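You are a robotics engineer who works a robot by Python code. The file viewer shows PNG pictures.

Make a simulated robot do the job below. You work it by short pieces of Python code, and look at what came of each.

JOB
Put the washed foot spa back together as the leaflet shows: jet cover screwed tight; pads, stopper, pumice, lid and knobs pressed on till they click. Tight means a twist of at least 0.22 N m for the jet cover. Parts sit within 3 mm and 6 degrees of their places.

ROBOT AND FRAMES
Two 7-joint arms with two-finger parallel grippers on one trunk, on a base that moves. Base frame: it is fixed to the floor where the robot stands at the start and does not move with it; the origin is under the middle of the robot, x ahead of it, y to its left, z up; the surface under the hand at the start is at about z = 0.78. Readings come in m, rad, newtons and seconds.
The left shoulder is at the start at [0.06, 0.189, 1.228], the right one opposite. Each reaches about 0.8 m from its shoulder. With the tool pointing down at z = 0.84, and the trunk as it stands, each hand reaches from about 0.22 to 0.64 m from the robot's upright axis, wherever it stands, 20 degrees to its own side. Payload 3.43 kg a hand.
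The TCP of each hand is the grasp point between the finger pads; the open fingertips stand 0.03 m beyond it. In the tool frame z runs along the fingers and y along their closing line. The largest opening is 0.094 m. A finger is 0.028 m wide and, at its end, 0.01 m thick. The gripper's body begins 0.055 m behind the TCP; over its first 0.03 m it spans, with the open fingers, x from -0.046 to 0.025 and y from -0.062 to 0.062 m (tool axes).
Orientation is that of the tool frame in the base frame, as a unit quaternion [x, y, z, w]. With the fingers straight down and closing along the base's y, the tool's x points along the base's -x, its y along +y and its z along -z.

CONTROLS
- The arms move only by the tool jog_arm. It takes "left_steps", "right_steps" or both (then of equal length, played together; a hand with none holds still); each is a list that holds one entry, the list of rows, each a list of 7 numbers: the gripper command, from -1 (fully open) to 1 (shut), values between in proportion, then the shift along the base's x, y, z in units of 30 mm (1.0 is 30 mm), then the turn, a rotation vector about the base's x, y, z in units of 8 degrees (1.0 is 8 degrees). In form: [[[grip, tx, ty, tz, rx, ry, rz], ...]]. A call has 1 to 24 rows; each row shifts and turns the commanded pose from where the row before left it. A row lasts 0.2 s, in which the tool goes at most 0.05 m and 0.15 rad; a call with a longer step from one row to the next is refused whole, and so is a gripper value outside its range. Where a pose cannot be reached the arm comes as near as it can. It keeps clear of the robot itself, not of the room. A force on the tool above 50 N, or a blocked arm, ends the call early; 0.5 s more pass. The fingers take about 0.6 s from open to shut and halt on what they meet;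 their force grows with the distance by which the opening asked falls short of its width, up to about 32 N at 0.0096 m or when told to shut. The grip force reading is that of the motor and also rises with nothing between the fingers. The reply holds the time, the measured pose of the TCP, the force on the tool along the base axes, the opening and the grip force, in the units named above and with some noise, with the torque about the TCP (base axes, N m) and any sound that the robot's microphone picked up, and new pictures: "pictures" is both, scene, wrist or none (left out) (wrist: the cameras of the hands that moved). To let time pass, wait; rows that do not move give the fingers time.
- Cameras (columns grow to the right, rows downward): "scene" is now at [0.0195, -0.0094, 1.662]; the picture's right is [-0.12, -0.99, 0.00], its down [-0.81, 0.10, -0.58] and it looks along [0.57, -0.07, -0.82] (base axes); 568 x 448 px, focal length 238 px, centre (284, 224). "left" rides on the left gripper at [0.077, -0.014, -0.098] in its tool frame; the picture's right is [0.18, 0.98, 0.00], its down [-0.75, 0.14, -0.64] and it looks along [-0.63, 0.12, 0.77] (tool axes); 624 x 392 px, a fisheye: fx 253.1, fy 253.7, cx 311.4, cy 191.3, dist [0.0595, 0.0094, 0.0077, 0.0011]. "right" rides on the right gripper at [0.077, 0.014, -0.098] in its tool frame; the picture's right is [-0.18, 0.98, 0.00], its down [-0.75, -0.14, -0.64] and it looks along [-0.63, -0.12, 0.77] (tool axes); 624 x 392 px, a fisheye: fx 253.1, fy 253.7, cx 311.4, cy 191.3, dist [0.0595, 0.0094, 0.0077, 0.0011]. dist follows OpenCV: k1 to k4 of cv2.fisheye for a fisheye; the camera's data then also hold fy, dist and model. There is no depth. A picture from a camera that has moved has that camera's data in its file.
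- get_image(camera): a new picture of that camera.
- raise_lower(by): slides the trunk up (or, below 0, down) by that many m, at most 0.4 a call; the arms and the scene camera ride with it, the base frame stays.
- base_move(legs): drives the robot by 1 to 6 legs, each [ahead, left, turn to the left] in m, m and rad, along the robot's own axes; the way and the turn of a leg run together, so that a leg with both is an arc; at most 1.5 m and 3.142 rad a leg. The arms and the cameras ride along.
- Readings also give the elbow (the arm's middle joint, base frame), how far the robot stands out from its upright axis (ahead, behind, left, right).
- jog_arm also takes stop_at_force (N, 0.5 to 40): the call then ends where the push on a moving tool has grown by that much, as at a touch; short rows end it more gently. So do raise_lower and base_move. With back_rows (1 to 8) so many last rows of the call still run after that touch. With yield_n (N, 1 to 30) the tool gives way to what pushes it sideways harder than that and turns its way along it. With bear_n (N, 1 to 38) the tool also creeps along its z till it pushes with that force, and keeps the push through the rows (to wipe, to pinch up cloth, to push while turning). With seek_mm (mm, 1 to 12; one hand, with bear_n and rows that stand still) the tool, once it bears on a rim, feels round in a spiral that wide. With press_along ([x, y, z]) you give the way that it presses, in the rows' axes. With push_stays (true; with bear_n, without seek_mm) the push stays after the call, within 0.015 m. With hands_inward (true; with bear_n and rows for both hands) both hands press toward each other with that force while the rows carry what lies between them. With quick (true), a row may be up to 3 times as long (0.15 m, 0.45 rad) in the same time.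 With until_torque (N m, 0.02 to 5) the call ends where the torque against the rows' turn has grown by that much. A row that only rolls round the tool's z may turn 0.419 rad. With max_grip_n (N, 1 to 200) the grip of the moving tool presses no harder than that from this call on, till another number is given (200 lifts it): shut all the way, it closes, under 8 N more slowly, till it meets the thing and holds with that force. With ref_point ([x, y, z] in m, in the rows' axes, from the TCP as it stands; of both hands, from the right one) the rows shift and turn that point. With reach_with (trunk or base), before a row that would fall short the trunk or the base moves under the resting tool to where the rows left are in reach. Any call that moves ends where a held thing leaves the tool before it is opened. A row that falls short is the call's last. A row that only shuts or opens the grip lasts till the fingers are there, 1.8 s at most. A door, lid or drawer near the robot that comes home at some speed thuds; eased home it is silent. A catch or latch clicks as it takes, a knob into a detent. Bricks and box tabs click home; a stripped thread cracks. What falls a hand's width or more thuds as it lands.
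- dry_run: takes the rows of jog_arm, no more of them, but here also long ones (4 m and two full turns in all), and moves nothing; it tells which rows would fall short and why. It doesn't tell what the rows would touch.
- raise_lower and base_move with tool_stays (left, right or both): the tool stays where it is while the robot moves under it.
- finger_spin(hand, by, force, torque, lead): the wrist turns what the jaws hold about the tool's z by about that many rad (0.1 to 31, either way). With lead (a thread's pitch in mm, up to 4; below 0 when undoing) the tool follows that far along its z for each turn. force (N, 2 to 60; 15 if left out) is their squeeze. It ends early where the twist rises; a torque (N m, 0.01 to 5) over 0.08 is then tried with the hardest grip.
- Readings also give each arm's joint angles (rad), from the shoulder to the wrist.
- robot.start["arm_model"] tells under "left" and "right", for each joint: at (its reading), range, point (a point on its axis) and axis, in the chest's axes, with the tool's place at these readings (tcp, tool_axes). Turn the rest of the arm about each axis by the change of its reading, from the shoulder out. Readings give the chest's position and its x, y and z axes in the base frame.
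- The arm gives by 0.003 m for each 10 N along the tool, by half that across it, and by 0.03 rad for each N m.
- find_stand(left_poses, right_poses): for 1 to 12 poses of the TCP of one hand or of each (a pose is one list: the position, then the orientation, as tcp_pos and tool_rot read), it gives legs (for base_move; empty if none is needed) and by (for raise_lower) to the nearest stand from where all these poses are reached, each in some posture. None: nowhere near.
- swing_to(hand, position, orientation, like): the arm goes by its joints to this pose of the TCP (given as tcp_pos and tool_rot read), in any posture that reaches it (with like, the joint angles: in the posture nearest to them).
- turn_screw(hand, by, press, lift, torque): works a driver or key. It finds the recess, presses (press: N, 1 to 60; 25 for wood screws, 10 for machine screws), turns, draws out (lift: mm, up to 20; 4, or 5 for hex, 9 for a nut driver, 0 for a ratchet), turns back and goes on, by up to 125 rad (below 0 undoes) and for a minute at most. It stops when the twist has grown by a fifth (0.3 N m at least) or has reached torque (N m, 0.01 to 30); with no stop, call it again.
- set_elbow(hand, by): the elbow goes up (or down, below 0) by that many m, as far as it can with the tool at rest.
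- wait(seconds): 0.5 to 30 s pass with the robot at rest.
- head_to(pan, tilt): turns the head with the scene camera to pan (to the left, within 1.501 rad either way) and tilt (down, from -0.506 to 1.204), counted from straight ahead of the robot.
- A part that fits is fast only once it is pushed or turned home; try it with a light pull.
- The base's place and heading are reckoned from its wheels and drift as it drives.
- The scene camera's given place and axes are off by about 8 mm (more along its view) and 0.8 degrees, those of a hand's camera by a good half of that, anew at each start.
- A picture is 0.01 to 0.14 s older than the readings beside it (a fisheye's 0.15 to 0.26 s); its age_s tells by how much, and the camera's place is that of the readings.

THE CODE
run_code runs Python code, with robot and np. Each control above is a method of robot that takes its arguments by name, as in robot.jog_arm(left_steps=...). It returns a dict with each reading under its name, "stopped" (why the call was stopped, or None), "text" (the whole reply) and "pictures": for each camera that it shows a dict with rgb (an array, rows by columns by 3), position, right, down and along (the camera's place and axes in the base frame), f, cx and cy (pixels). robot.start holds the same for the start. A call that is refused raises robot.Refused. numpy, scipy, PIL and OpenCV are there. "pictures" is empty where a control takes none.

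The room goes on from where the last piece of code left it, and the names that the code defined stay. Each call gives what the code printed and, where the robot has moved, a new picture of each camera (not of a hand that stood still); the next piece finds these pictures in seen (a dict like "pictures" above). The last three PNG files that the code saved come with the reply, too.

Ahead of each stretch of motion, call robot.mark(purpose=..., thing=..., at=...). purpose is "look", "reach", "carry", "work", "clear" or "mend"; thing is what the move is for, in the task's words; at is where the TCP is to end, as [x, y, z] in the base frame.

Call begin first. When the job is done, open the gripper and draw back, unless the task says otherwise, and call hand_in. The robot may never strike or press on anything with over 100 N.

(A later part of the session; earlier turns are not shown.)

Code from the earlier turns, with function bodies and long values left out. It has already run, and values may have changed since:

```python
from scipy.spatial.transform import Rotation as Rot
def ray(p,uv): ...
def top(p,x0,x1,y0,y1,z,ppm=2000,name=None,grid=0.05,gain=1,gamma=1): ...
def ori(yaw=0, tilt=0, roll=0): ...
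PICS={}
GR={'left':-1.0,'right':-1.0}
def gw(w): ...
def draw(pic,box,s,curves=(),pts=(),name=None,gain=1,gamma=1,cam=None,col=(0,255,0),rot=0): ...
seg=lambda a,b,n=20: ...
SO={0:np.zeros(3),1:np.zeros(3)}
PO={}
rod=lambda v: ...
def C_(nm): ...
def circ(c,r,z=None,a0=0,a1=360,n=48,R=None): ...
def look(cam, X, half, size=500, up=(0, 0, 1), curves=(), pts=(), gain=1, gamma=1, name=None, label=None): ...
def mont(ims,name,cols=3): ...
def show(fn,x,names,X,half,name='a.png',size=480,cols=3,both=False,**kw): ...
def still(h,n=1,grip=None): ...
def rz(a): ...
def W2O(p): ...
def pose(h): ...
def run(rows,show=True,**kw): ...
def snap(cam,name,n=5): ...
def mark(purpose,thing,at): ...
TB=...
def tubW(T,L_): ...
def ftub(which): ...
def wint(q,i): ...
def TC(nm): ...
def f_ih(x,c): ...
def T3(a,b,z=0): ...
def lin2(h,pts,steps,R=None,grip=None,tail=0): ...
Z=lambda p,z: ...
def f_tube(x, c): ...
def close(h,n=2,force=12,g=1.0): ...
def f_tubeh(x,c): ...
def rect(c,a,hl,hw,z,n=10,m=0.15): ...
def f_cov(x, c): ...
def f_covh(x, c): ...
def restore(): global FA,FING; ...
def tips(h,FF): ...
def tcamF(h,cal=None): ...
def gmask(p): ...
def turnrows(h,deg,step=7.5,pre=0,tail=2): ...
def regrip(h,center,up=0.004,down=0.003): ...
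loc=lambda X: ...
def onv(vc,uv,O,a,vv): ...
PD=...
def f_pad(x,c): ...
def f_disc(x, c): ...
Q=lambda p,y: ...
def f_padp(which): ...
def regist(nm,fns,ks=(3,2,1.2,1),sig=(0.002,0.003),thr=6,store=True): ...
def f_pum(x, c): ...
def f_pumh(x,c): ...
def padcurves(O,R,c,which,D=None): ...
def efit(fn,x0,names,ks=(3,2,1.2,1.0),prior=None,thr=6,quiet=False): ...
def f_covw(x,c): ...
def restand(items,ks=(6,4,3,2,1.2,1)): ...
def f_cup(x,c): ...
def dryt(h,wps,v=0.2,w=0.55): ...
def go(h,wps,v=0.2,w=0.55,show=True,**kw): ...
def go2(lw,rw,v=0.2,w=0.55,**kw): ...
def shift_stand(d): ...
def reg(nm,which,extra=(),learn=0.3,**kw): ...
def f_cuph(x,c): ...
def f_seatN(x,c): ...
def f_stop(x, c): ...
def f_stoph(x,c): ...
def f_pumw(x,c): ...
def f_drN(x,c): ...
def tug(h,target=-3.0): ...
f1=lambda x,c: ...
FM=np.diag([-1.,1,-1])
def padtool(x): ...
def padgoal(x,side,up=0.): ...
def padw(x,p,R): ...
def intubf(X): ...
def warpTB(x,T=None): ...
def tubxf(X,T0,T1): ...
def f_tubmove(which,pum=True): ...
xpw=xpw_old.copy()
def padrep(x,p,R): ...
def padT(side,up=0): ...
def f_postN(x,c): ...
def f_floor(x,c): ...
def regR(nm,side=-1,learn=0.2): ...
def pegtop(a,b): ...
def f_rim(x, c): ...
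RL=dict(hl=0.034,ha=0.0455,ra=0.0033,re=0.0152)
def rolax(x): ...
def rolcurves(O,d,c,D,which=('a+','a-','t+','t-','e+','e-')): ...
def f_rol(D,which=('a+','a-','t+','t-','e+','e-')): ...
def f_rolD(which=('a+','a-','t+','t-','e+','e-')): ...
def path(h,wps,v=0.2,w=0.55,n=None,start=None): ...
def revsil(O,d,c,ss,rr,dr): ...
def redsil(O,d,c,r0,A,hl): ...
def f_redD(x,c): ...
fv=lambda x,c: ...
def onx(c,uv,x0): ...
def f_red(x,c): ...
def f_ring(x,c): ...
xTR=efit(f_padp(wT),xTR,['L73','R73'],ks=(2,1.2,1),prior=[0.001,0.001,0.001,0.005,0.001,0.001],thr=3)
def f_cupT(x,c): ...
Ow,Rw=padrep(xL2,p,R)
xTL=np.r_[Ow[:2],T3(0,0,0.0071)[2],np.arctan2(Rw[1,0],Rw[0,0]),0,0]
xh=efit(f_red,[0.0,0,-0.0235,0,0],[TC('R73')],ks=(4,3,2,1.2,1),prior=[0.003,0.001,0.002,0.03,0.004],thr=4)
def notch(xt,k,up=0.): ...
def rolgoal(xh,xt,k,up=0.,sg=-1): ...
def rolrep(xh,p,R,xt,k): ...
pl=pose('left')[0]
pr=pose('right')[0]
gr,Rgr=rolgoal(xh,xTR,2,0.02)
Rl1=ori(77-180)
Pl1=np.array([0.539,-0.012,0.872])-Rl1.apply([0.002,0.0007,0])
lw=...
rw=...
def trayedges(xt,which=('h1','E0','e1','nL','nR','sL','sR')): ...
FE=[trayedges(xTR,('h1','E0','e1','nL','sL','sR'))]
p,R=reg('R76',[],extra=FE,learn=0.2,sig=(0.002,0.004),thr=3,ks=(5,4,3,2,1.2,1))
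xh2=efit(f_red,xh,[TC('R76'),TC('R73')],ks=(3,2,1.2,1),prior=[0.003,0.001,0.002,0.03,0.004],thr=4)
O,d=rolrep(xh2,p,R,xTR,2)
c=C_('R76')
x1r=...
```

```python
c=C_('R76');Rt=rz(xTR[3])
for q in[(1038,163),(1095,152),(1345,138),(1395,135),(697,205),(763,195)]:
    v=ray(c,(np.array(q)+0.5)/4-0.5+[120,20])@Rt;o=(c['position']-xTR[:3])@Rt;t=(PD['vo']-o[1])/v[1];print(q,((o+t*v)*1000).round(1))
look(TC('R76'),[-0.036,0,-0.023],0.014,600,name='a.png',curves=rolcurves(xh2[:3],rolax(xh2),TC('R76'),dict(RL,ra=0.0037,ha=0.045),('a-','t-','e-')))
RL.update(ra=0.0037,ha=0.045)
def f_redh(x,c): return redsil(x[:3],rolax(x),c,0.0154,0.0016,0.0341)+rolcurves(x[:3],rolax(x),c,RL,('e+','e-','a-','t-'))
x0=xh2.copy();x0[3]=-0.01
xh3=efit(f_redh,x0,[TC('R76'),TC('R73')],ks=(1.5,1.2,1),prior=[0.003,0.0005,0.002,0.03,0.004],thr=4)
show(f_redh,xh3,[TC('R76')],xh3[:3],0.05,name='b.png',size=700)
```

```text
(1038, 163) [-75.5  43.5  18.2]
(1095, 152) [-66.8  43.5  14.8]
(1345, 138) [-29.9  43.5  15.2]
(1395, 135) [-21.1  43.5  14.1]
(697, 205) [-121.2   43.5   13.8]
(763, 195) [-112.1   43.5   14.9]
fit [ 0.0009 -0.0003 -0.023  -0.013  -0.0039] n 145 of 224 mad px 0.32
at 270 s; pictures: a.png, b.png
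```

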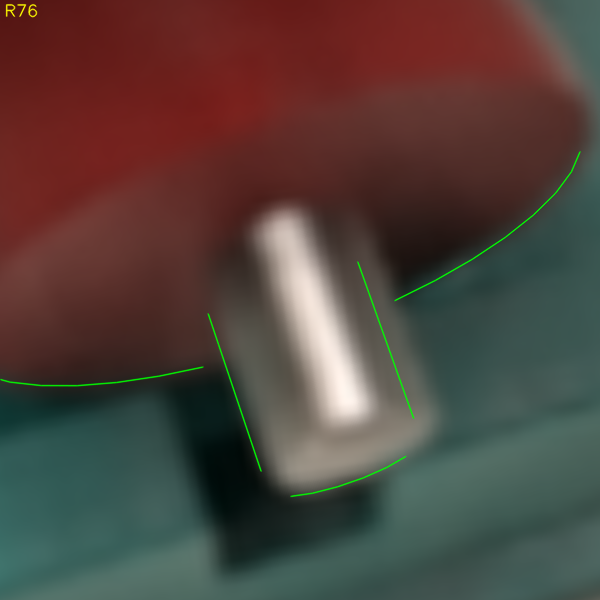

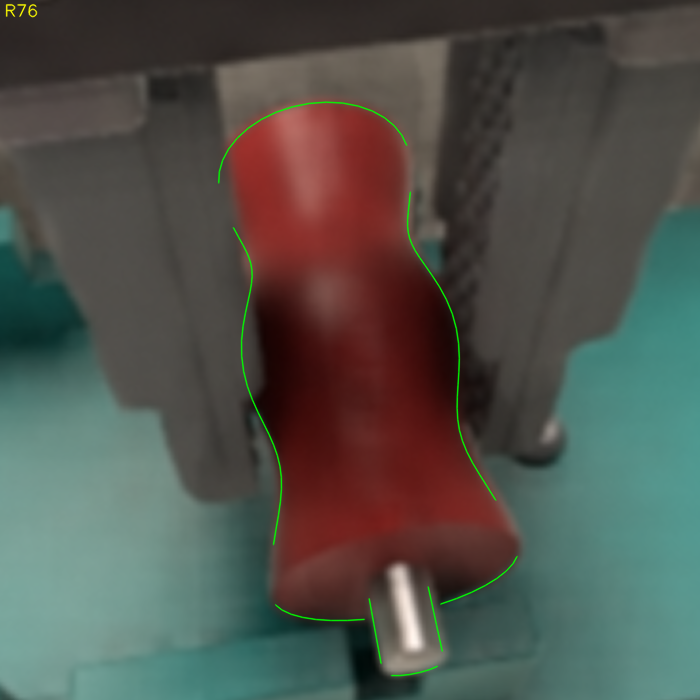

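```python
def notch(xt,k,up=0.): return xt[:3]+rz(xt[3])@[[-0.0267,-0.0717,-0.1167][k],0,0.0187+up]
xh=xh3.copy();xh[3]=-0.008;xh[4]=0
gr,Rgr=rolgoal(xh,xTR,2,0.0);print(gr,pose('right')[0])
Rl1=ori(np.degrees(x1r[3])-180);Gl=Z(x1r[:3],x1r[2]+0.0232)-Rl1.apply([0.002,0.0007,0]);print(Gl,pose('left')[0])
rows=lin2('right',[gr+[0,0,0.0175],gr+[0,0,-0.0005]],[0.0017,0.002],R=Rgr,tail=1)
lrows=lin2('left',[Z(Gl,0.845),Gl],[0.005,0.005],R=Rl1);n=max(len(rows),len(lrows))
rows+=still('right',n-len(rows));lrows+=still('left',n-len(lrows))
r=run({'left':lrows,'right':rows},stop_at_force=6)
L77=snap('left','L77');R77=snap('right','R77')
FE=[trayedges(xTR,('h1','E0','e1','nL','sL','sR'))]
p,R=reg('R77',[],extra=FE,learn=0.2,sig=(0.002,0.004),thr=3,ks=(5,4,3,2,1.2,1))
O,d=rolrep(xh,p,R,xTR,2)
c=C_('R77');draw(PICS['R77'],(120,20,520,240),3,[X for f,x in FE for X in f(x,c)]+rolcurves(O,d,c,RL),cam=c,name='a.png');
x_=efit(f_red,x1r,['L77'],ks=(5,4,3,2,1.2,1),prior=[0.01,0.01,0.002,0.1,0.001],thr=4)
p,R=pose('left');print('left roller in tool',R.inv().apply(x_[:3]-p))
```

```text
[ 0.4907 -0.4519  0.8431] [ 0.4892 -0.4511  0.8624]
[ 0.5386 -0.0167  0.8161] [ 0.5377 -0.0137  0.8694]
time_s: 271.9 | left_tcp_pos: [0.5408, -0.0158, 0.8465] | left_tool_rot: [0.783, 0.622, 0.001, 0.0] | left_force: [-0.6, 0.6, 0.1] | left_wrist_torque: [0.03, 0.0, -0.02] | left_gripper_width: 0.0497 | left_finger_force: 0.1 | left_joint angles: [0.169, 0.744, 0.698, 1.841, 0.003, -0.145, -1.894] | right_tcp_pos: [0.4963, -0.4521, 0.8572] | right_tool_rot: [0.725, 0.689, 0.0, 0.002] | right_force: [-0.5, -0.6, 0.8] | right_wrist_torque: [-0.03, 0.01, 0.04] | right_gripper_width: 0.0304 | right_finger_force: 15.5 | right_joint angles: [0.061, 0.431, 1.122, 1.618, 0.024, -0.035, 1.456] | stops so far: 1, the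 hardest at 65 N | stopped in row 7 (right hand): the force on the tool changed by as much as was asked; the commanded pose now lies on the row's line, as far along as the tool got
STOPPED stopped in row 7 (right hand): the force on the tool changed by as much as was asked; the commanded pose now lies on the row's line, as far along as the tool got
R77 n 140 / 168 mad 0.21 tcp [ 0.4916 -0.4524  0.8558] po mm,mrad [-1.5  0.1 -0.7  5.2 -0.1 -2.2]
axle ends rel. notch [[1.2, -40.4, 12.6], [0.9, 39.6, 12.8]]
fit [ 0.5382 -0.0141  0.7927  1.3377  0.    ] n 94 of 94 mad px 0.18
left roller in tool [ 0.0026 -0.0018  0.0537]
at 272 s; pictures: scene, right, left, a.png
```

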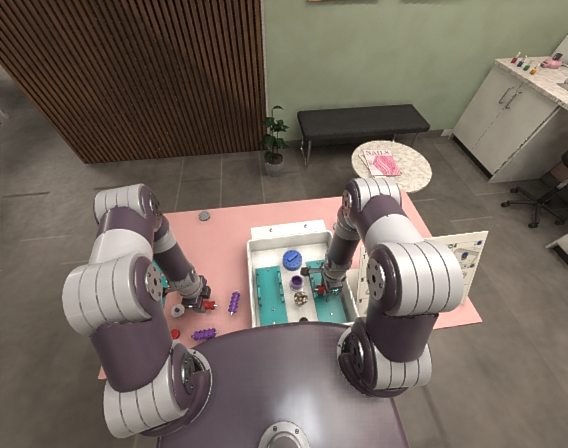

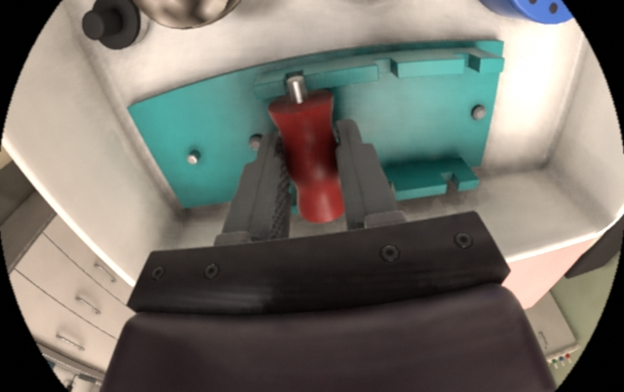

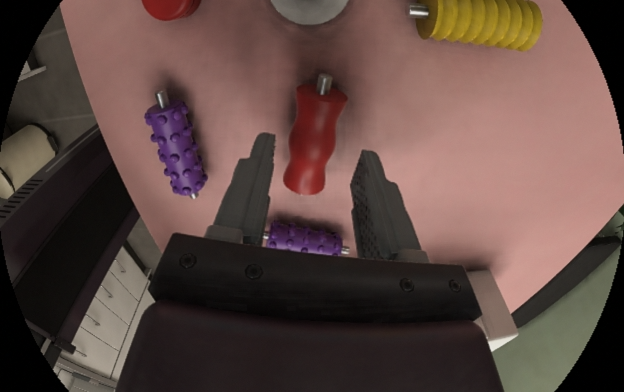

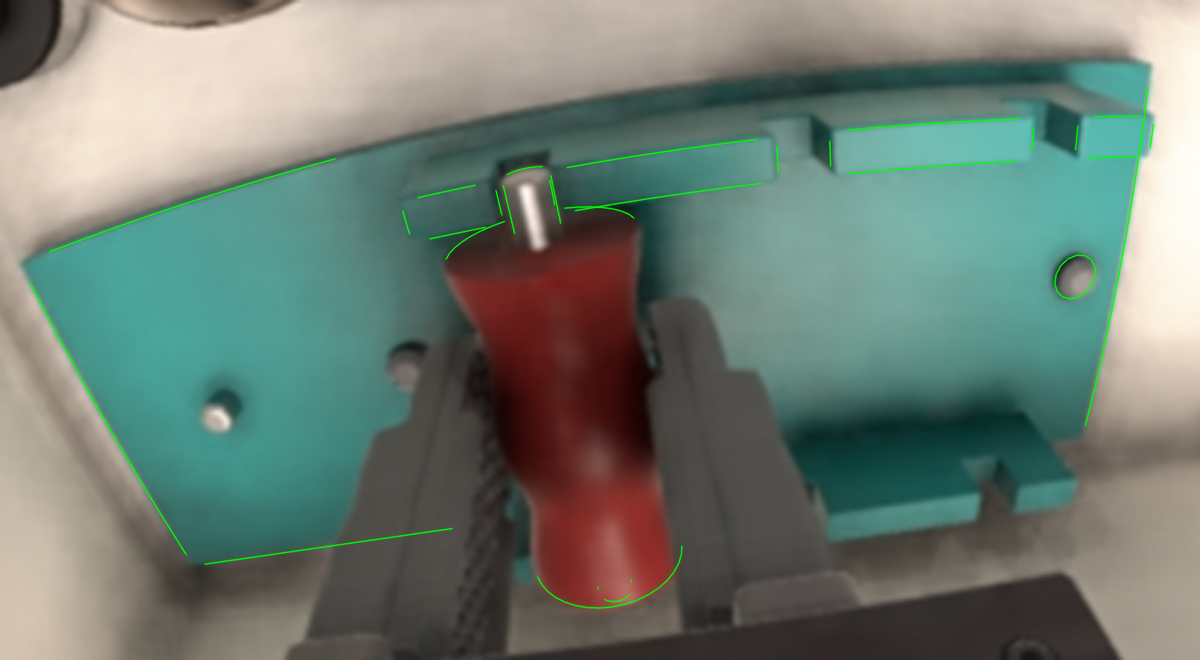

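```python
gr,Rgr=rolgoal(xh,xTR,2,0.0)
Gl=Z(x_[:3],x_[2]+0.0232)-Rl1.apply([0.002,0.0007,0])
rows=lin2('right',[gr+[0,0,0.0125],gr+[0,0,-0.0005]],[0.002,0.002],R=Rgr,tail=1)
lrows=lin2('left',[Gl],[0.005],R=Rl1);n=max(len(rows),len(lrows))
rows+=still('right',n-len(rows));lrows+=still('left',n-len(lrows))
r=run({'left':lrows,'right':rows},stop_at_force=7)
L78=snap('left','L78');R78=snap('right','R78')
p,R=reg('R78',[],extra=FE,learn=0.2,sig=(0.002,0.004),thr=3,ks=(5,4,3,2,1.2,1))
O,d=rolrep(xh,p,R,xTR,2)
c=C_('R78');draw(PICS['R78'],(120,20,520,240),3,[X for f,x in FE for X in f(x,c)]+rolcurves(O,d,c,RL),cam=c,name='a.png');
x_=efit(f_red,x_,['L78'],ks=(5,4,3,2,1.2,1),prior=[0.01,0.01,0.002,0.1,0.001],thr=4)
p,R=pose('left');print('left roller in tool',R.inv().apply(x_[:3]-p))
```

```text
time_s: 274.3 | left_tcp_pos: [0.538, -0.0136, 0.8151] | left_tool_rot: [0.786, 0.618, 0.001, 0.0] | left_force: [0.8, 0.2, 0.8] | left_wrist_torque: [-0.01, 0.01, -0.02] | left_gripper_width: 0.0497 | left_finger_force: 0.0 | left_joint angles: [0.182, 0.846, 0.733, 1.742, 0.003, -0.182, -1.913] | right_tcp_pos: [0.4953, -0.4518, 0.846] | right_tool_rot: [0.725, 0.689, 0.001, -0.001] | right_force: [-2.6, 0.5, -0.9] | right_wrist_torque: [-0.02, 0.03, -0.07] | right_gripper_width: 0.0304 | right_finger_force: 15.5 | right_joint angles: [0.061, 0.538, 1.047, 1.639, -0.035, -0.082, 1.517] | stops so far: 1, the hardest at 65 N | stopped in row 9 (right hand): the force on the tool changed by as much as was asked; the commanded pose now lies on the row's line, as far along as the tool got
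STOPPED stopped in row 9 (right hand): the force on the tool changed by as much as was asked; the commanded pose now lies on the row's line, as far along as the tool got
R78 n 134 / 168 mad 0.15 tcp [ 0.4905 -0.4516  0.8453] po mm,mrad [-0.6 -0.3 -0.5  2.3  1.6 -6.9]
axle ends rel. notch [[-0.3, -39.7, 2.0], [-0.1, 40.3, 2.3]]
fit [ 0.5382 -0.0142  0.7923  1.3358  0.0001] n 92 of 94 mad px 0.21
left roller in tool [0.0008 0.0018 0.0231]
at 274 s; pictures: scene, right, left, a.png
```

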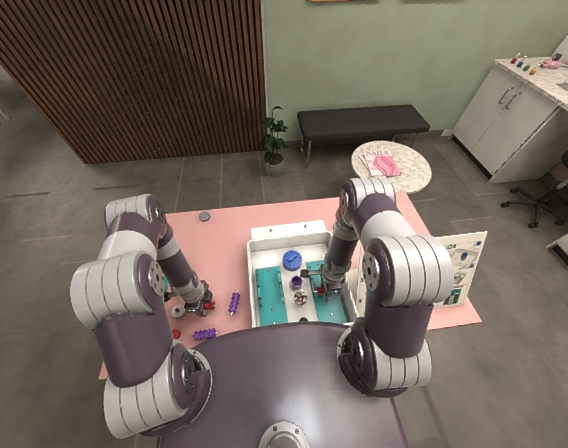

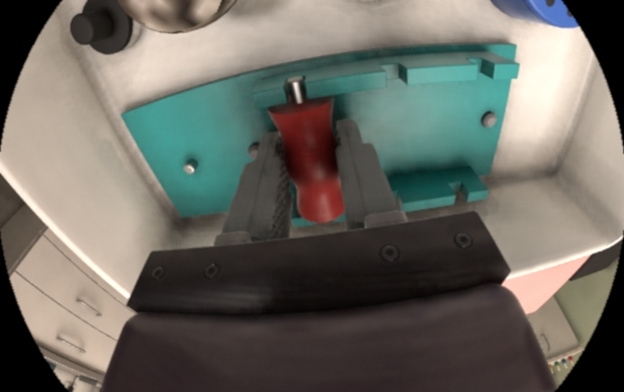

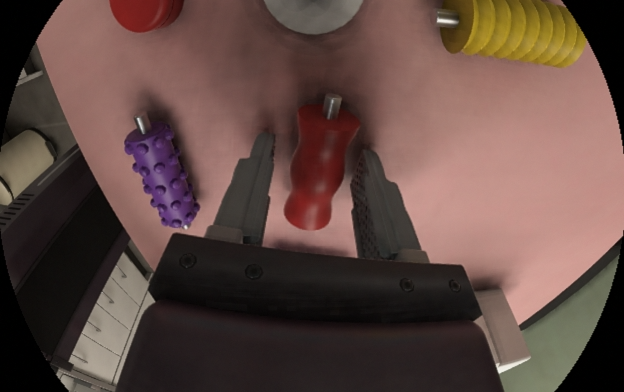

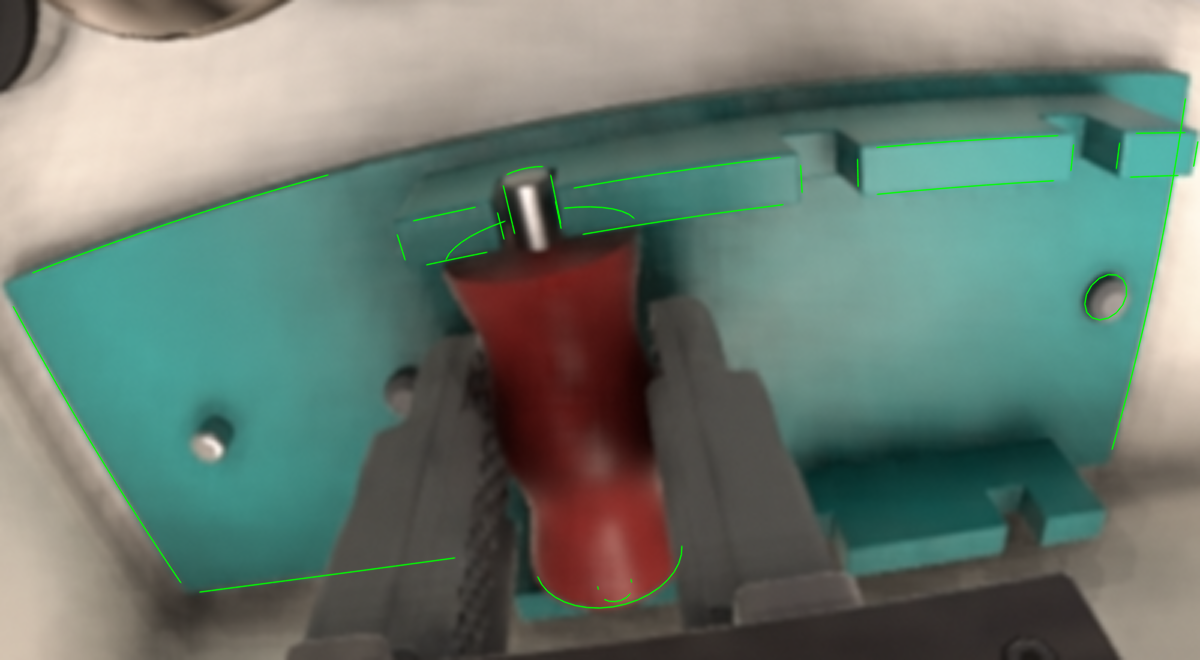

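```python
mark('clear','red roller',Z(pose('right')[0],0.94))
r=run({'left':still('left',4,1.0),'right':[[1,0,0,-0.0005/0.03,0,0,0]]+still('right',3,gw(0.04))},max_grip_n=15)
S78=snap('scene','S78')
print(SO)
def fs(l=None,r=None):
    kw={}
    if l: kw['left_poses']=[[*W2O(p).tolist(),*R.as_quat().tolist()] for p,R in l]
    if r: kw['right_poses']=[[*W2O(p).tolist(),*R.as_quat().tolist()] for p,R in r]
    x=robot.find_stand(**kw);return x['text']
print(fs(l=[([0.910,0.186,0.815],ori(0)),([0.90,0.18,0.87],ori(0))],r=[([0.9565,-0.021,0.815],ori(0)),([0.95,-0.03,0.87],ori(0))]))
print(fs(l=[([0.910,0.186,0.815],ori(0)),([0.90,0.18,0.87],ori(0))]))
print(fs(l=[([0.9565,-0.021,0.815],ori(0)),([0.95,-0.03,0.87],ori(0))]))
print(fs(r=[([0.767,-0.612,0.815],ori(0)),([0.76,-0.61,0.87],ori(0))]))
top(C_('S2'),0.2,1.15,-1.0,0.45,0.776,900,name='a.png',grid=0.1);
top(C_('S73'),0.8,1.08,-0.1,0.28,0.79,3000,name='b.png');
```

```text
time_s: 276.6 | left_tcp_pos: [0.5381, -0.0129, 0.8148] | left_tool_rot: [0.786, 0.618, 0.0, 0.001] | left_force: [0.6, -1.0, -0.6] | left_mean force: [-0.04, 0.02, 0.03] | left_wrist_torque: [0.03, -0.01, -0.05] | left_gripper_width: 0.0301 | left_finger_force: 15.1 | left_joint angles: [0.185, 0.848, 0.733, 1.738, -0.01, -0.18, -1.902] | right_tcp_pos: [0.4961, -0.4516, 0.8455] | right_tool_rot: [0.725, 0.689, 0.001, 0.0] | right_force: [0.3, -0.1, -0.3] | right_mean force: [-0.04, 0.15, -0.07] | right_wrist_torque: [-0.01, 0.0, 0.0] | right_gripper_width: 0.0401 | right_finger_force: 0.2 | right_joint angles: [0.063, 0.538, 1.051, 1.637, -0.026, -0.086, 1.503] | stops so far: 1, the hardest at 65 N
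{0: array([0.0012, 0.0001, 0.0023]), 1: array([0., 0., 0.]), 2: array([-0.0032, -0.0015, -0.0036]), 3: array([-0.0027, -0.0012, -0.0051])}
legs: [[0.45, 0.675, 0.0], [0.0, 0.0, -0.524]]
by: 0.0
legs: [[0.15, 0.225, 0.0]]
by: -0.1
legs: [[0.15, 0.075, 0.0], [0.0, 0.0, -0.262]]
by: -0.1
legs: [[0.15, 0.0, 0.0]]
by: 0.0
at 277 s; pictures: scene, right, left, a.png, b.png
```

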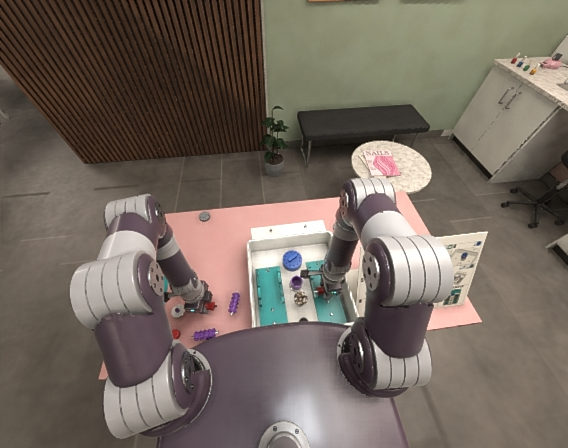

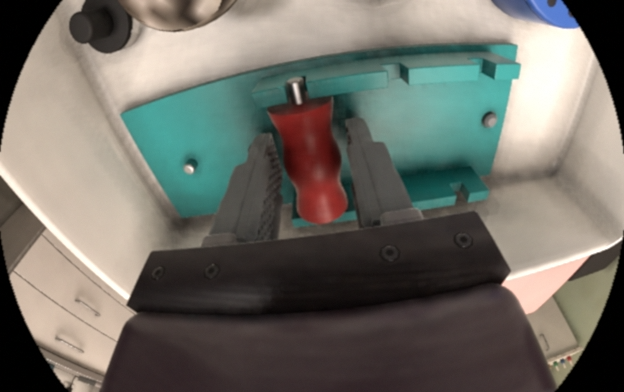

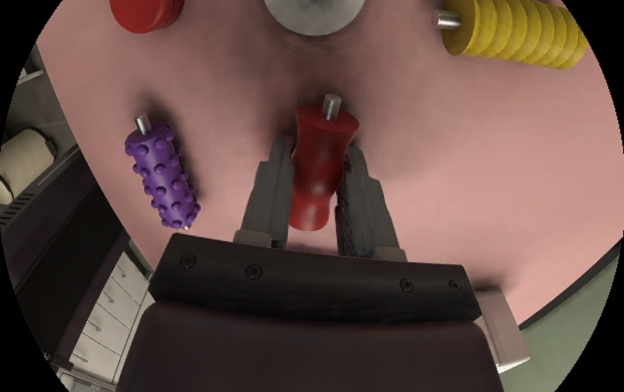

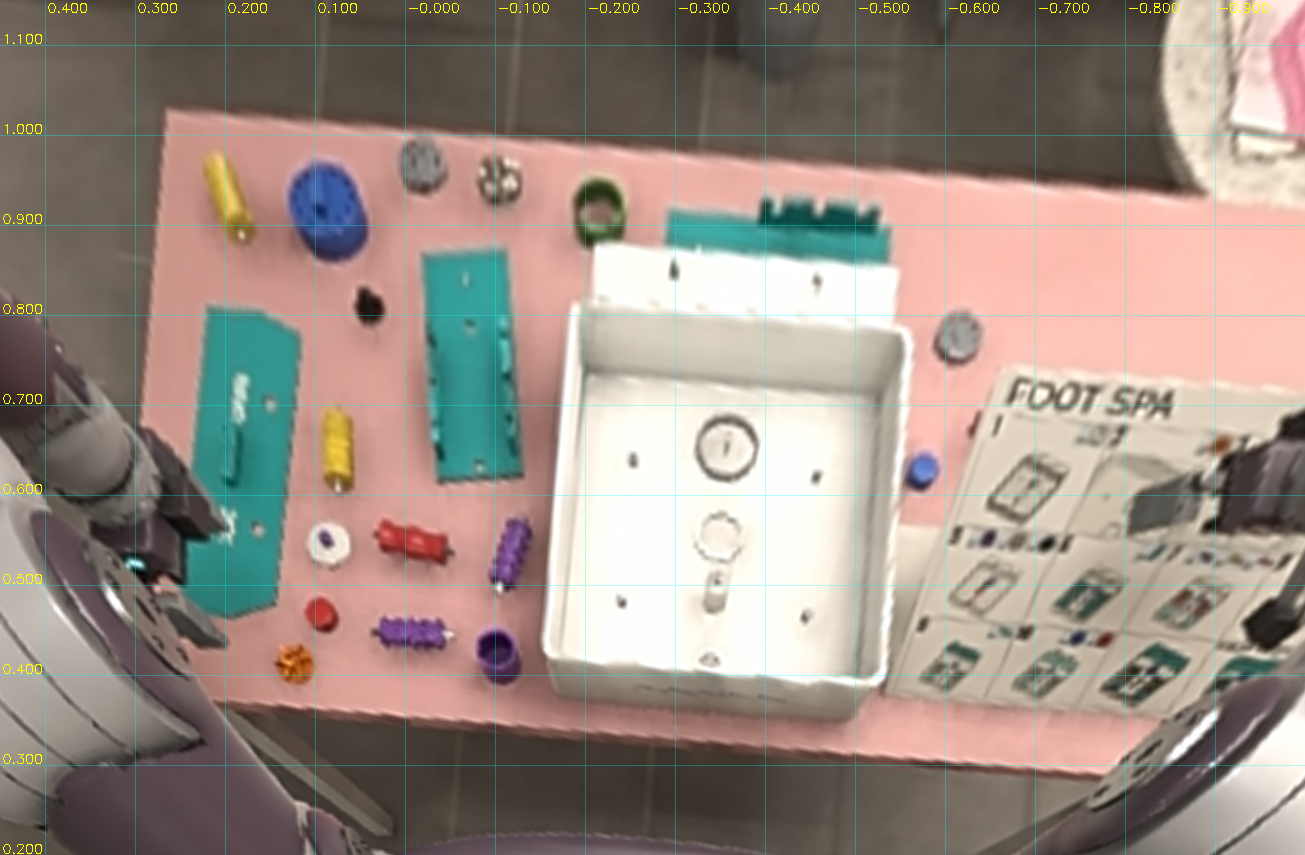

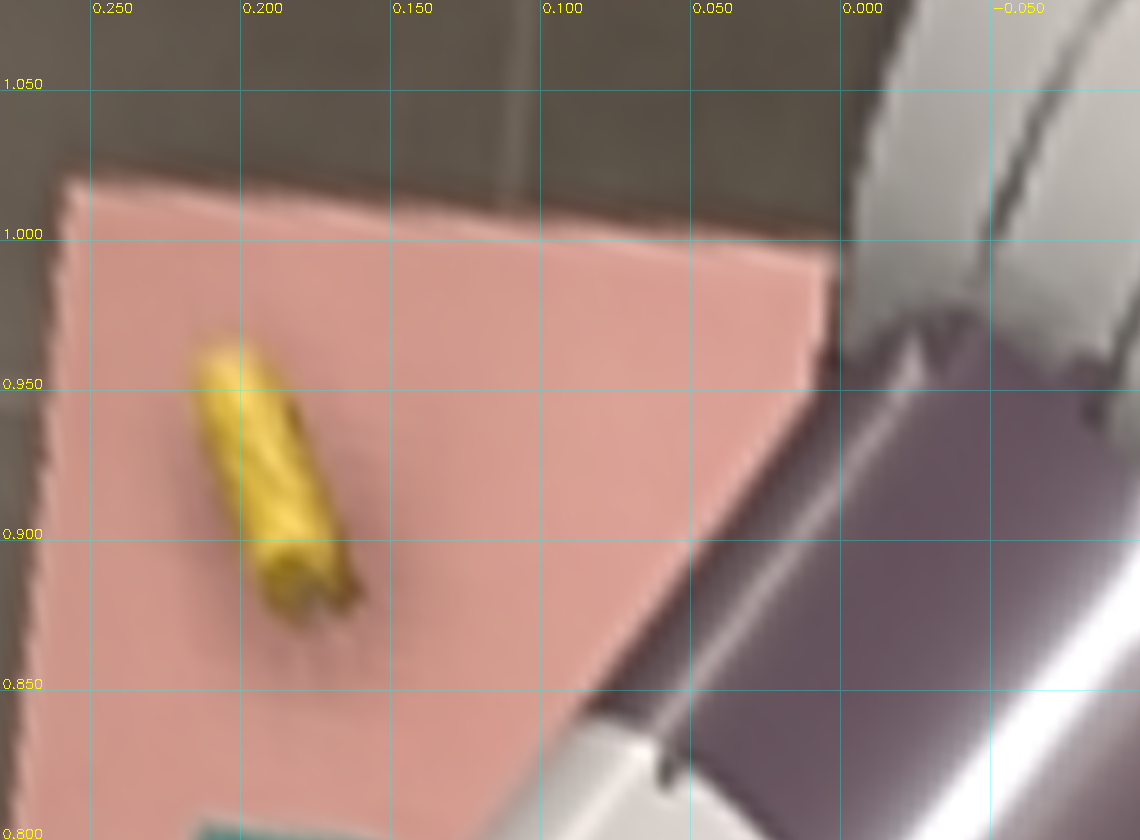

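```python
L79=snap('left','L79')
def f_redh(x,c):
    S=redsil(x[:3],rolax(x),c,0.0154,0.0016,0.0341)
    return [s[:9] for s in S]+rolcurves(x[:3],rolax(x),c,RL,('e+','e-','a-','t-'))
xh=efit(f_redh,[-0.001,0.0007,-0.0231,0,0],[TC('L79')],ks=(3,2,1.2,1),prior=[0.003,0.0005,0.002,0.02,0.004],thr=4)
show(f_redh,xh,[TC('L79')],xh[:3],0.05,name='b.png',size=600)
pl=pose('left')[0];pr=pose('right')[0]
gl,Rgl=rolgoal(xh,xTL,2,0.018)
lw=[(Z(pl,0.89),Rl1,None),(np.array([0.53,-0.07,0.945]),ori(-100),None),(np.array([gl[0],gl[1]+0.02,0.945]),Rgl,None),(Z(gl,0.915),Rgl,None),(gl,Rgl,None)]
rw=[(Z(pr,0.915),ori(-93),None),(np.array([0.52,-0.455,0.95]),ori(-96),None),(np.array([0.63,-0.50,0.955]),ori(-115),gw(0.07)),(np.array([0.73,-0.615,0.93]),ori(-140),None)]
mark('carry','red roller',gl)
r=go2(lw,rw,0.2,0.6)
L80=snap('left','L80');R80=snap('right','R80')
FL=[trayedges(xTL,('h1','E0','e1','nL','sL','sR'))]
p,R=reg('L80',[],extra=FL,learn=0.0,sig=(0.002,0.004),thr=3,ks=(6,4,3,2,1.2,1))
xh=efit(f_redh,xh,[TC('L80')],ks=(2,1.2,1),prior=[0.002,0.0005,0.001,0.02,0.004],thr=4)
O,d=rolrep(xh,p,R,xTL,2)
c=C_('L80');draw(PICS['L80'],(120,20,520,240),3.5,[X for f,x in FL for X in f(x,c)]+rolcurves(O,d,c,RL),cam=c,name='a.png');
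```

```text
fit [-0.0004  0.0008 -0.0228  0.0024 -0.    ] n 43 of 70 mad px 0.16
time_s: 280.1 | left_tcp_pos: [0.5071, -0.2561, 0.863] | left_tool_rot: [0.732, 0.681, -0.003, 0.002] | left_force: [-0.5, 2.1, 8.1] | left_wrist_torque: [-0.23, 0.04, -0.03] | left_gripper_width: 0.0303 | left_finger_force: 16.8 | left_joint angles: [-0.667, 0.801, 0.532, 1.794, 0.543, 0.009, -1.438] | right_tcp_pos: [0.7368, -0.614, 0.9314] | right_tool_rot: [0.939, 0.345, 0.0, 0.0] | right_force: [0.9, -0.3, 0.5] | right_wrist_torque: [0.02, 0.01, -0.02] | right_gripper_width: 0.07 | right_finger_force: 0.0 | right_joint angles: [0.302, 1.101, 0.276, 0.927, 0.0, 0.834, 2.054] | stops so far: 1, the hardest at 65 N
L80 n 131 / 168 mad 0.2 tcp [ 0.5022 -0.2571  0.8644] po mm,mrad [-1.4 -0.1  0.8  0.1 -2.7 -8.1]
fit [-0.0008  0.0007 -0.022   0.0013  0.0015] n 46 of 70 mad px 0.29
axle ends rel. notch [[-1.1, -43.0, 22.7], [-0.2, 37.0, 22.0]]
at 280 s; pictures: scene, right, left, b.png, a.png
```

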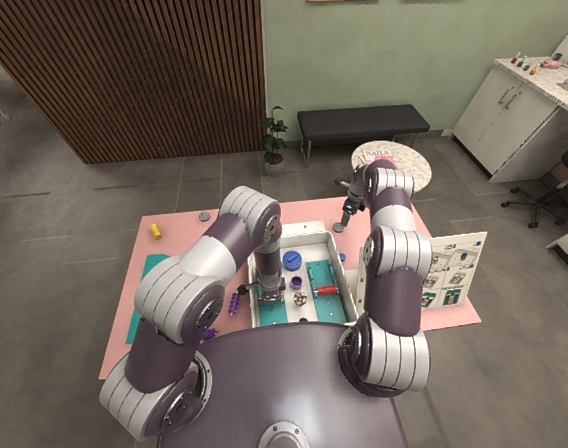

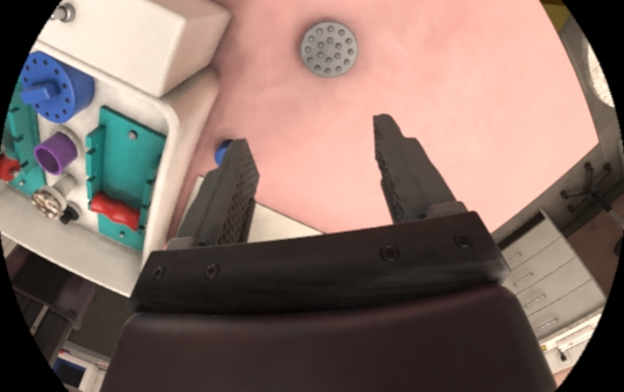

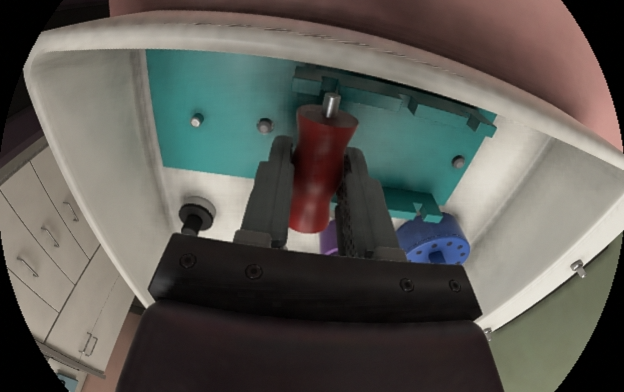

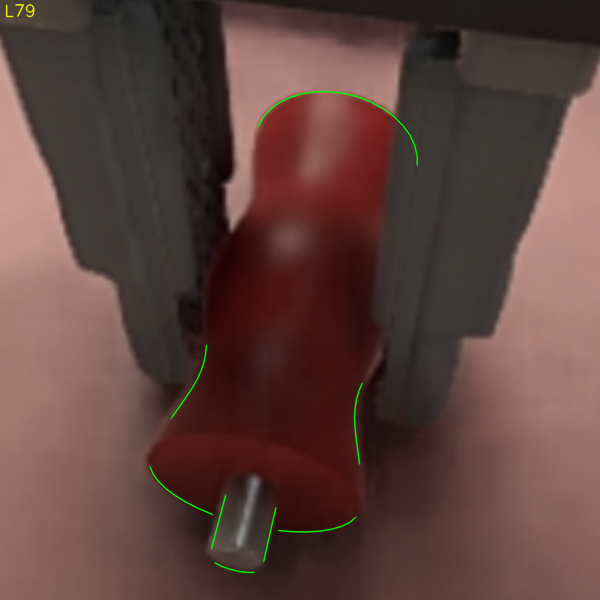

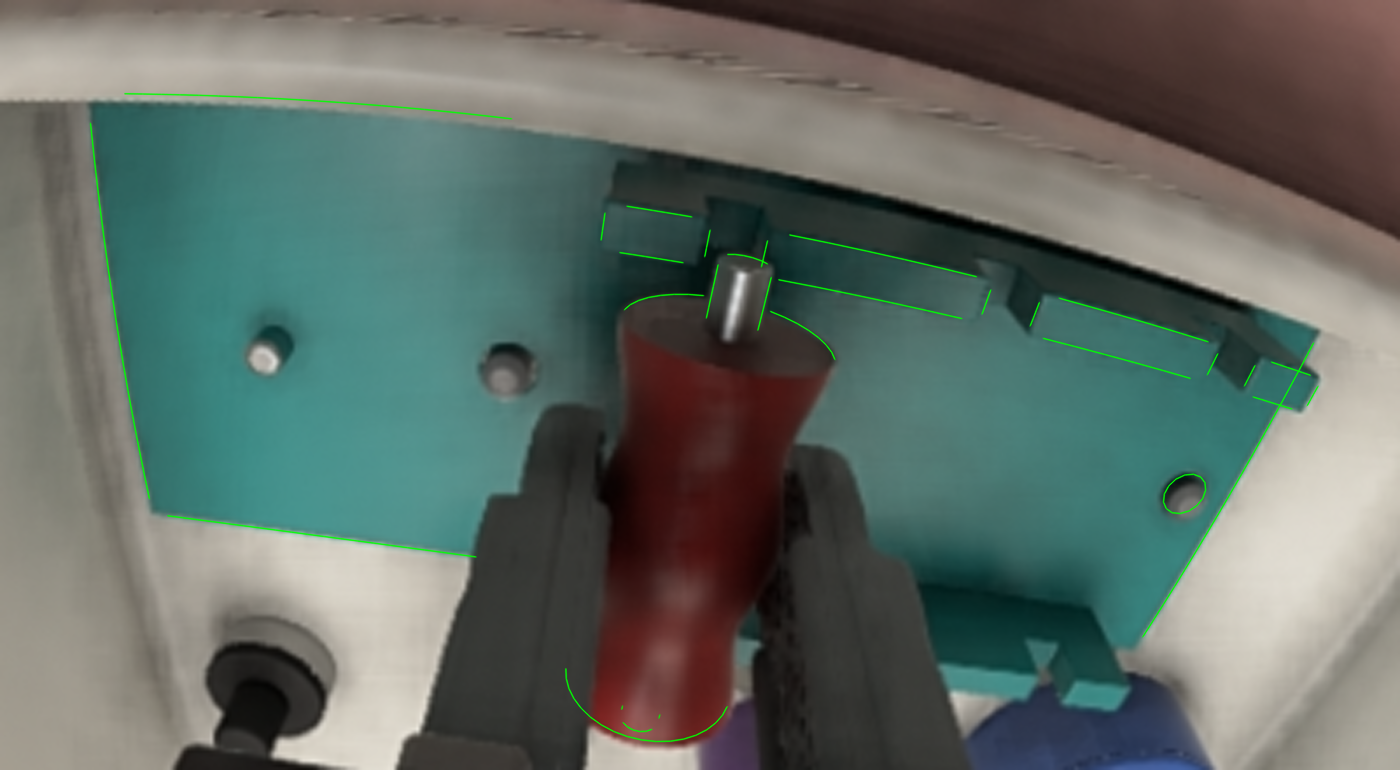

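```python
gl,Rgl=rolgoal(xh,xTL,2,0.0255);p=pose('left')[0];print(gl,p)
d=gl-p;g=GR['left'];rv=np.degrees((Rgl*R.inv()).as_rotvec())/8
rows=[[g,0,0,(d[2]+0.0028)/0.03,0,0,0],[g,d[0]/0.06,d[1]/0.06,0,*(rv/2).tolist()],[g,d[0]/0.06,d[1]/0.06,0,*(rv/2).tolist()]]+still('left',1)
r=run({'left':rows})
L81=snap('left','L81')
FL=[trayedges(xTL,('h1','h2','E0','e1','nL','sR'))]
p,R=reg('L81',[],extra=FL,learn=0.2,sig=(0.002,0.004),thr=3,ks=(5,4,3,2,1.2,1))
xh=efit(f_redh,xh,[TC('L81')],ks=(3,2,1.2,1),prior=[0.002,0.0005,0.001,0.02,0.02],thr=4)
O,d=rolrep(xh,p,R,xTL,2)
c=C_('L81');draw(PICS['L81'],(120,20,520,240),3.5,[X for f,x in FL for X in f(x,c)]+rolcurves(O,d,c,RL),cam=c,name='a.png');
```

```text
[ 0.503  -0.2543  0.8676] [ 0.5022 -0.2571  0.8644]
time_s: 281.8 | left_tcp_pos: [0.5064, -0.2513, 0.8664] | left_tool_rot: [0.726, 0.687, 0.002, -0.003] | left_force: [-0.6, 0.4, -0.2] | left_wrist_torque: [-0.03, -0.02, 0.0] | left_gripper_width: 0.0301 | left_finger_force: 15.6 | left_joint angles: [-0.667, 0.843, 0.436, 1.874, 0.546, -0.01, -1.426] | stops so far: 1, the hardest at 65 N
L81 n 138 / 164 mad 0.18 tcp [ 0.5012 -0.2523  0.8656] po mm,mrad [-1.6  0.3 -0.8  0.1 -2.8 -7.4]
fit [-0.0013  0.0005 -0.02    0.0067  0.0525] n 53 of 70 mad px 0.25
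axle ends rel. notch [[-1.6, -37.5, 27.4], [-2.5, 42.4, 23.8]]
at 282 s; pictures: scene, left, a.png
```

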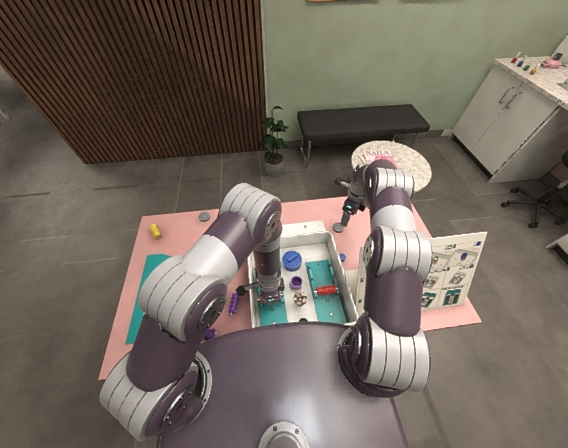

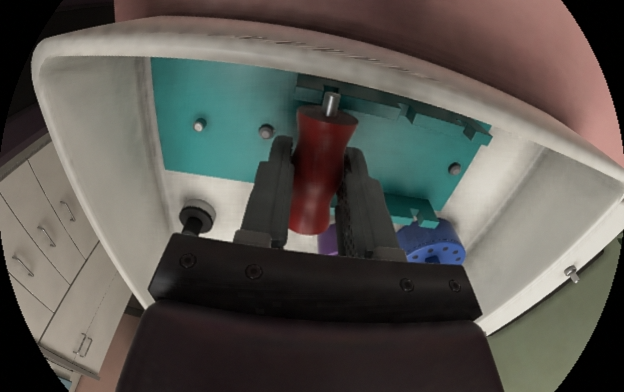

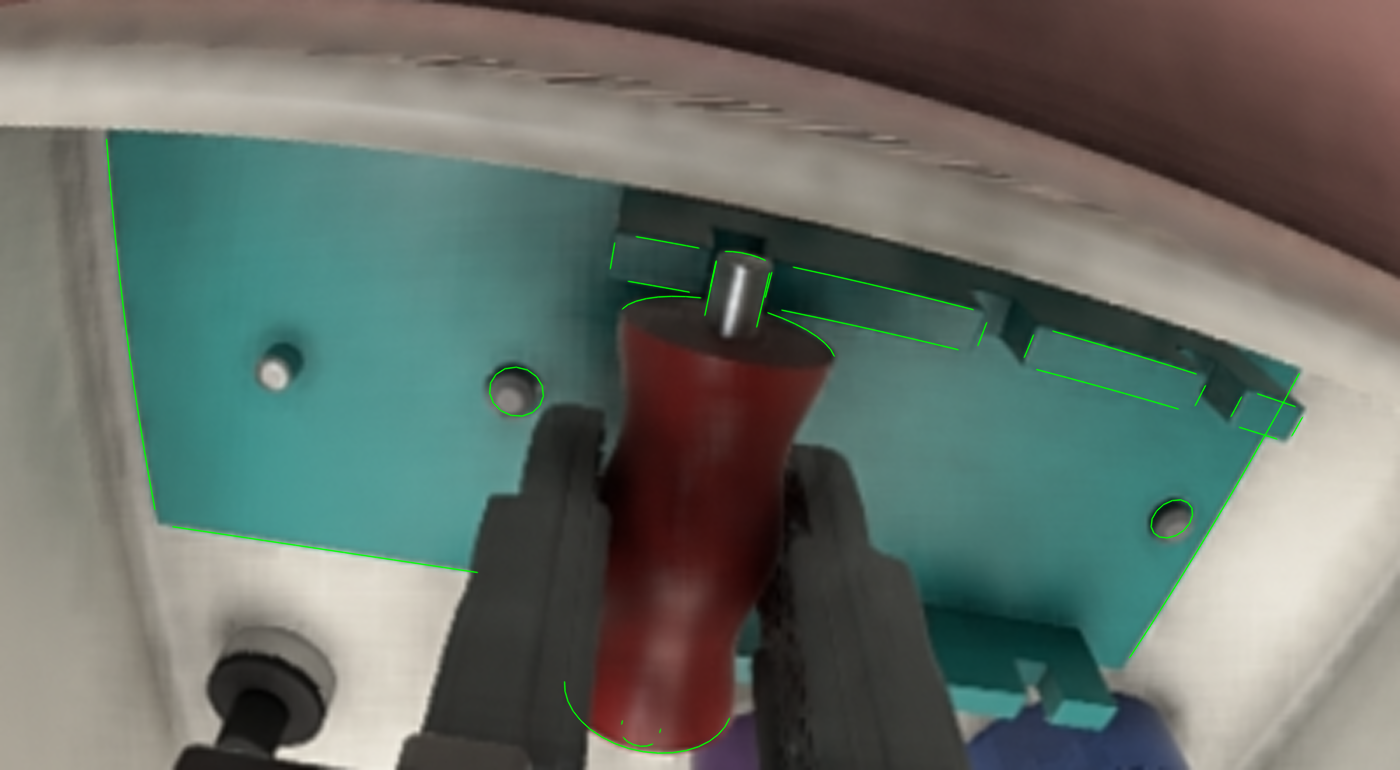

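```python
def rolgoal(xh,xt,k,up=0.,sg=-1,lean=0.):
    d=rolax(xh);yv=np.cross([0,0,1],d);yv/=np.linalg.norm(yv);A_=np.c_[d,yv,np.cross(d,yv)]     # roller frame in TC coords
    W_=rz(xt[3]+np.pi/2*sg)@rod([np.radians(lean),0,0])
    R_=Rot.from_matrix(W_@A_.T@FM);return notch(xt,k,up)-R_.apply(FM@xh[:3]),R_
gl,Rgl=rolgoal(xh,xTL,2,0.0255);print(gl-p,(Rgl*R.inv()).as_rotvec(degrees=True))
r=run({'left':lin2('left',[gl],[0.0015],R=Rgl,tail=1)})
L82=snap('left','L82')
p,R=reg('L82',[],extra=FL,learn=0.3,sig=(0.002,0.004),thr=3,ks=(5,4,3,2,1.2,1))
xh=efit(f_redh,xh,[TC('L82'),TC('L81')],ks=(2,1.2,1),prior=[0.002,0.0005,0.001,0.02,0.02],thr=4)
O,d=rolrep(xh,p,R,xTL,2)
```

```text
[ 0.0018 -0.0035 -0.0002] [ 2.5887 -0.1198 -0.6552]
time_s: 283.6 | left_tcp_pos: [0.5083, -0.2539, 0.8657] | left_tool_rot: [0.731, 0.682, 0.018, -0.017] | left_force: [-0.4, 0.6, -0.3] | left_wrist_torque: [0.0, -0.01, -0.02] | left_gripper_width: 0.0301 | left_finger_force: 15.4 | left_joint angles: [-0.689, 1.192, -0.211, 2.206, 1.192, -0.042, -2.063] | stops so far: 1, the hardest at 65 N
L82 n 137 / 164 mad 0.2 tcp [ 0.504  -0.2555  0.8655] po mm,mrad [ -0.2  -0.7  -0.2   0.2   0.7 -10.7]
fit [-0.0012  0.0006 -0.0204  0.0081  0.0731] n 108 of 140 mad px 0.22
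axle ends rel. notch [[0.8, -39.8, 26.0], [1.3, 40.2, 24.2]]
at 284 s; pictures: scene
```

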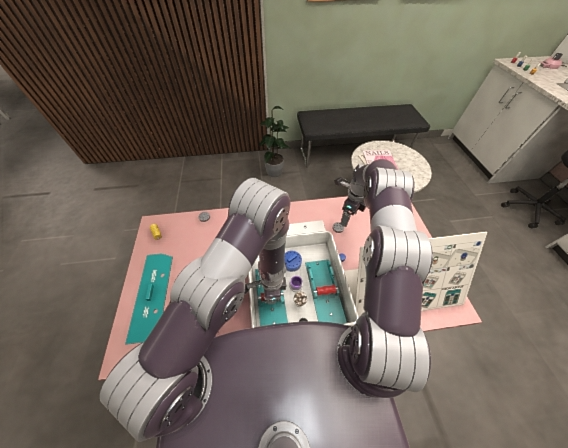

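```python
gl,_=rolgoal(xh,xTL,2,0.0);gl=notch(xTL,2)-R.apply(FM@xh[:3])
mark('work','red roller',gl)
r=run({'left':lin2('left',[gl+[0,0,0.019],gl+[0,0,0.0005]],[0.003,0.0025],tail=1)},stop_at_force=7)
L83=snap('left','L83')
p,R=reg('L83',[],extra=FL,learn=0.3,sig=(0.002,0.004),thr=3,ks=(5,4,3,2,1.2,1))
O,d=rolrep(xh,p,R,xTL,2)
c=C_('L83');draw(PICS['L83'],(120,20,520,240),3,[X for f,x in FL for X in f(x,c)]+rolcurves(O,d,c,RL),cam=c,name='a.png');
```

```text
time_s: 286.1 | left_tcp_pos: [0.5077, -0.2555, 0.8441] | left_tool_rot: [0.732, 0.681, 0.022, -0.021] | left_force: [0.6, -0.3, 4.9] | left_wrist_torque: [0.23, -0.02, 0.03] | left_gripper_width: 0.0302 | left_finger_force: 15.9 | left_joint angles: [-0.698, 1.225, -0.134, 2.119, 1.011, -0.054, -1.873] | stops so far: 1, the hardest at 65 N
L83 n 136 / 164 mad 0.2 tcp [ 0.5016 -0.2555  0.8451] po mm,mrad [-1.8  0.5  1.5 -0.6 -2.  -4.5]
axle ends rel. notch [[-1.4, -39.8, 5.2], [-1.3, 40.2, 4.2]]
at 286 s; pictures: scene, left, a.png
```

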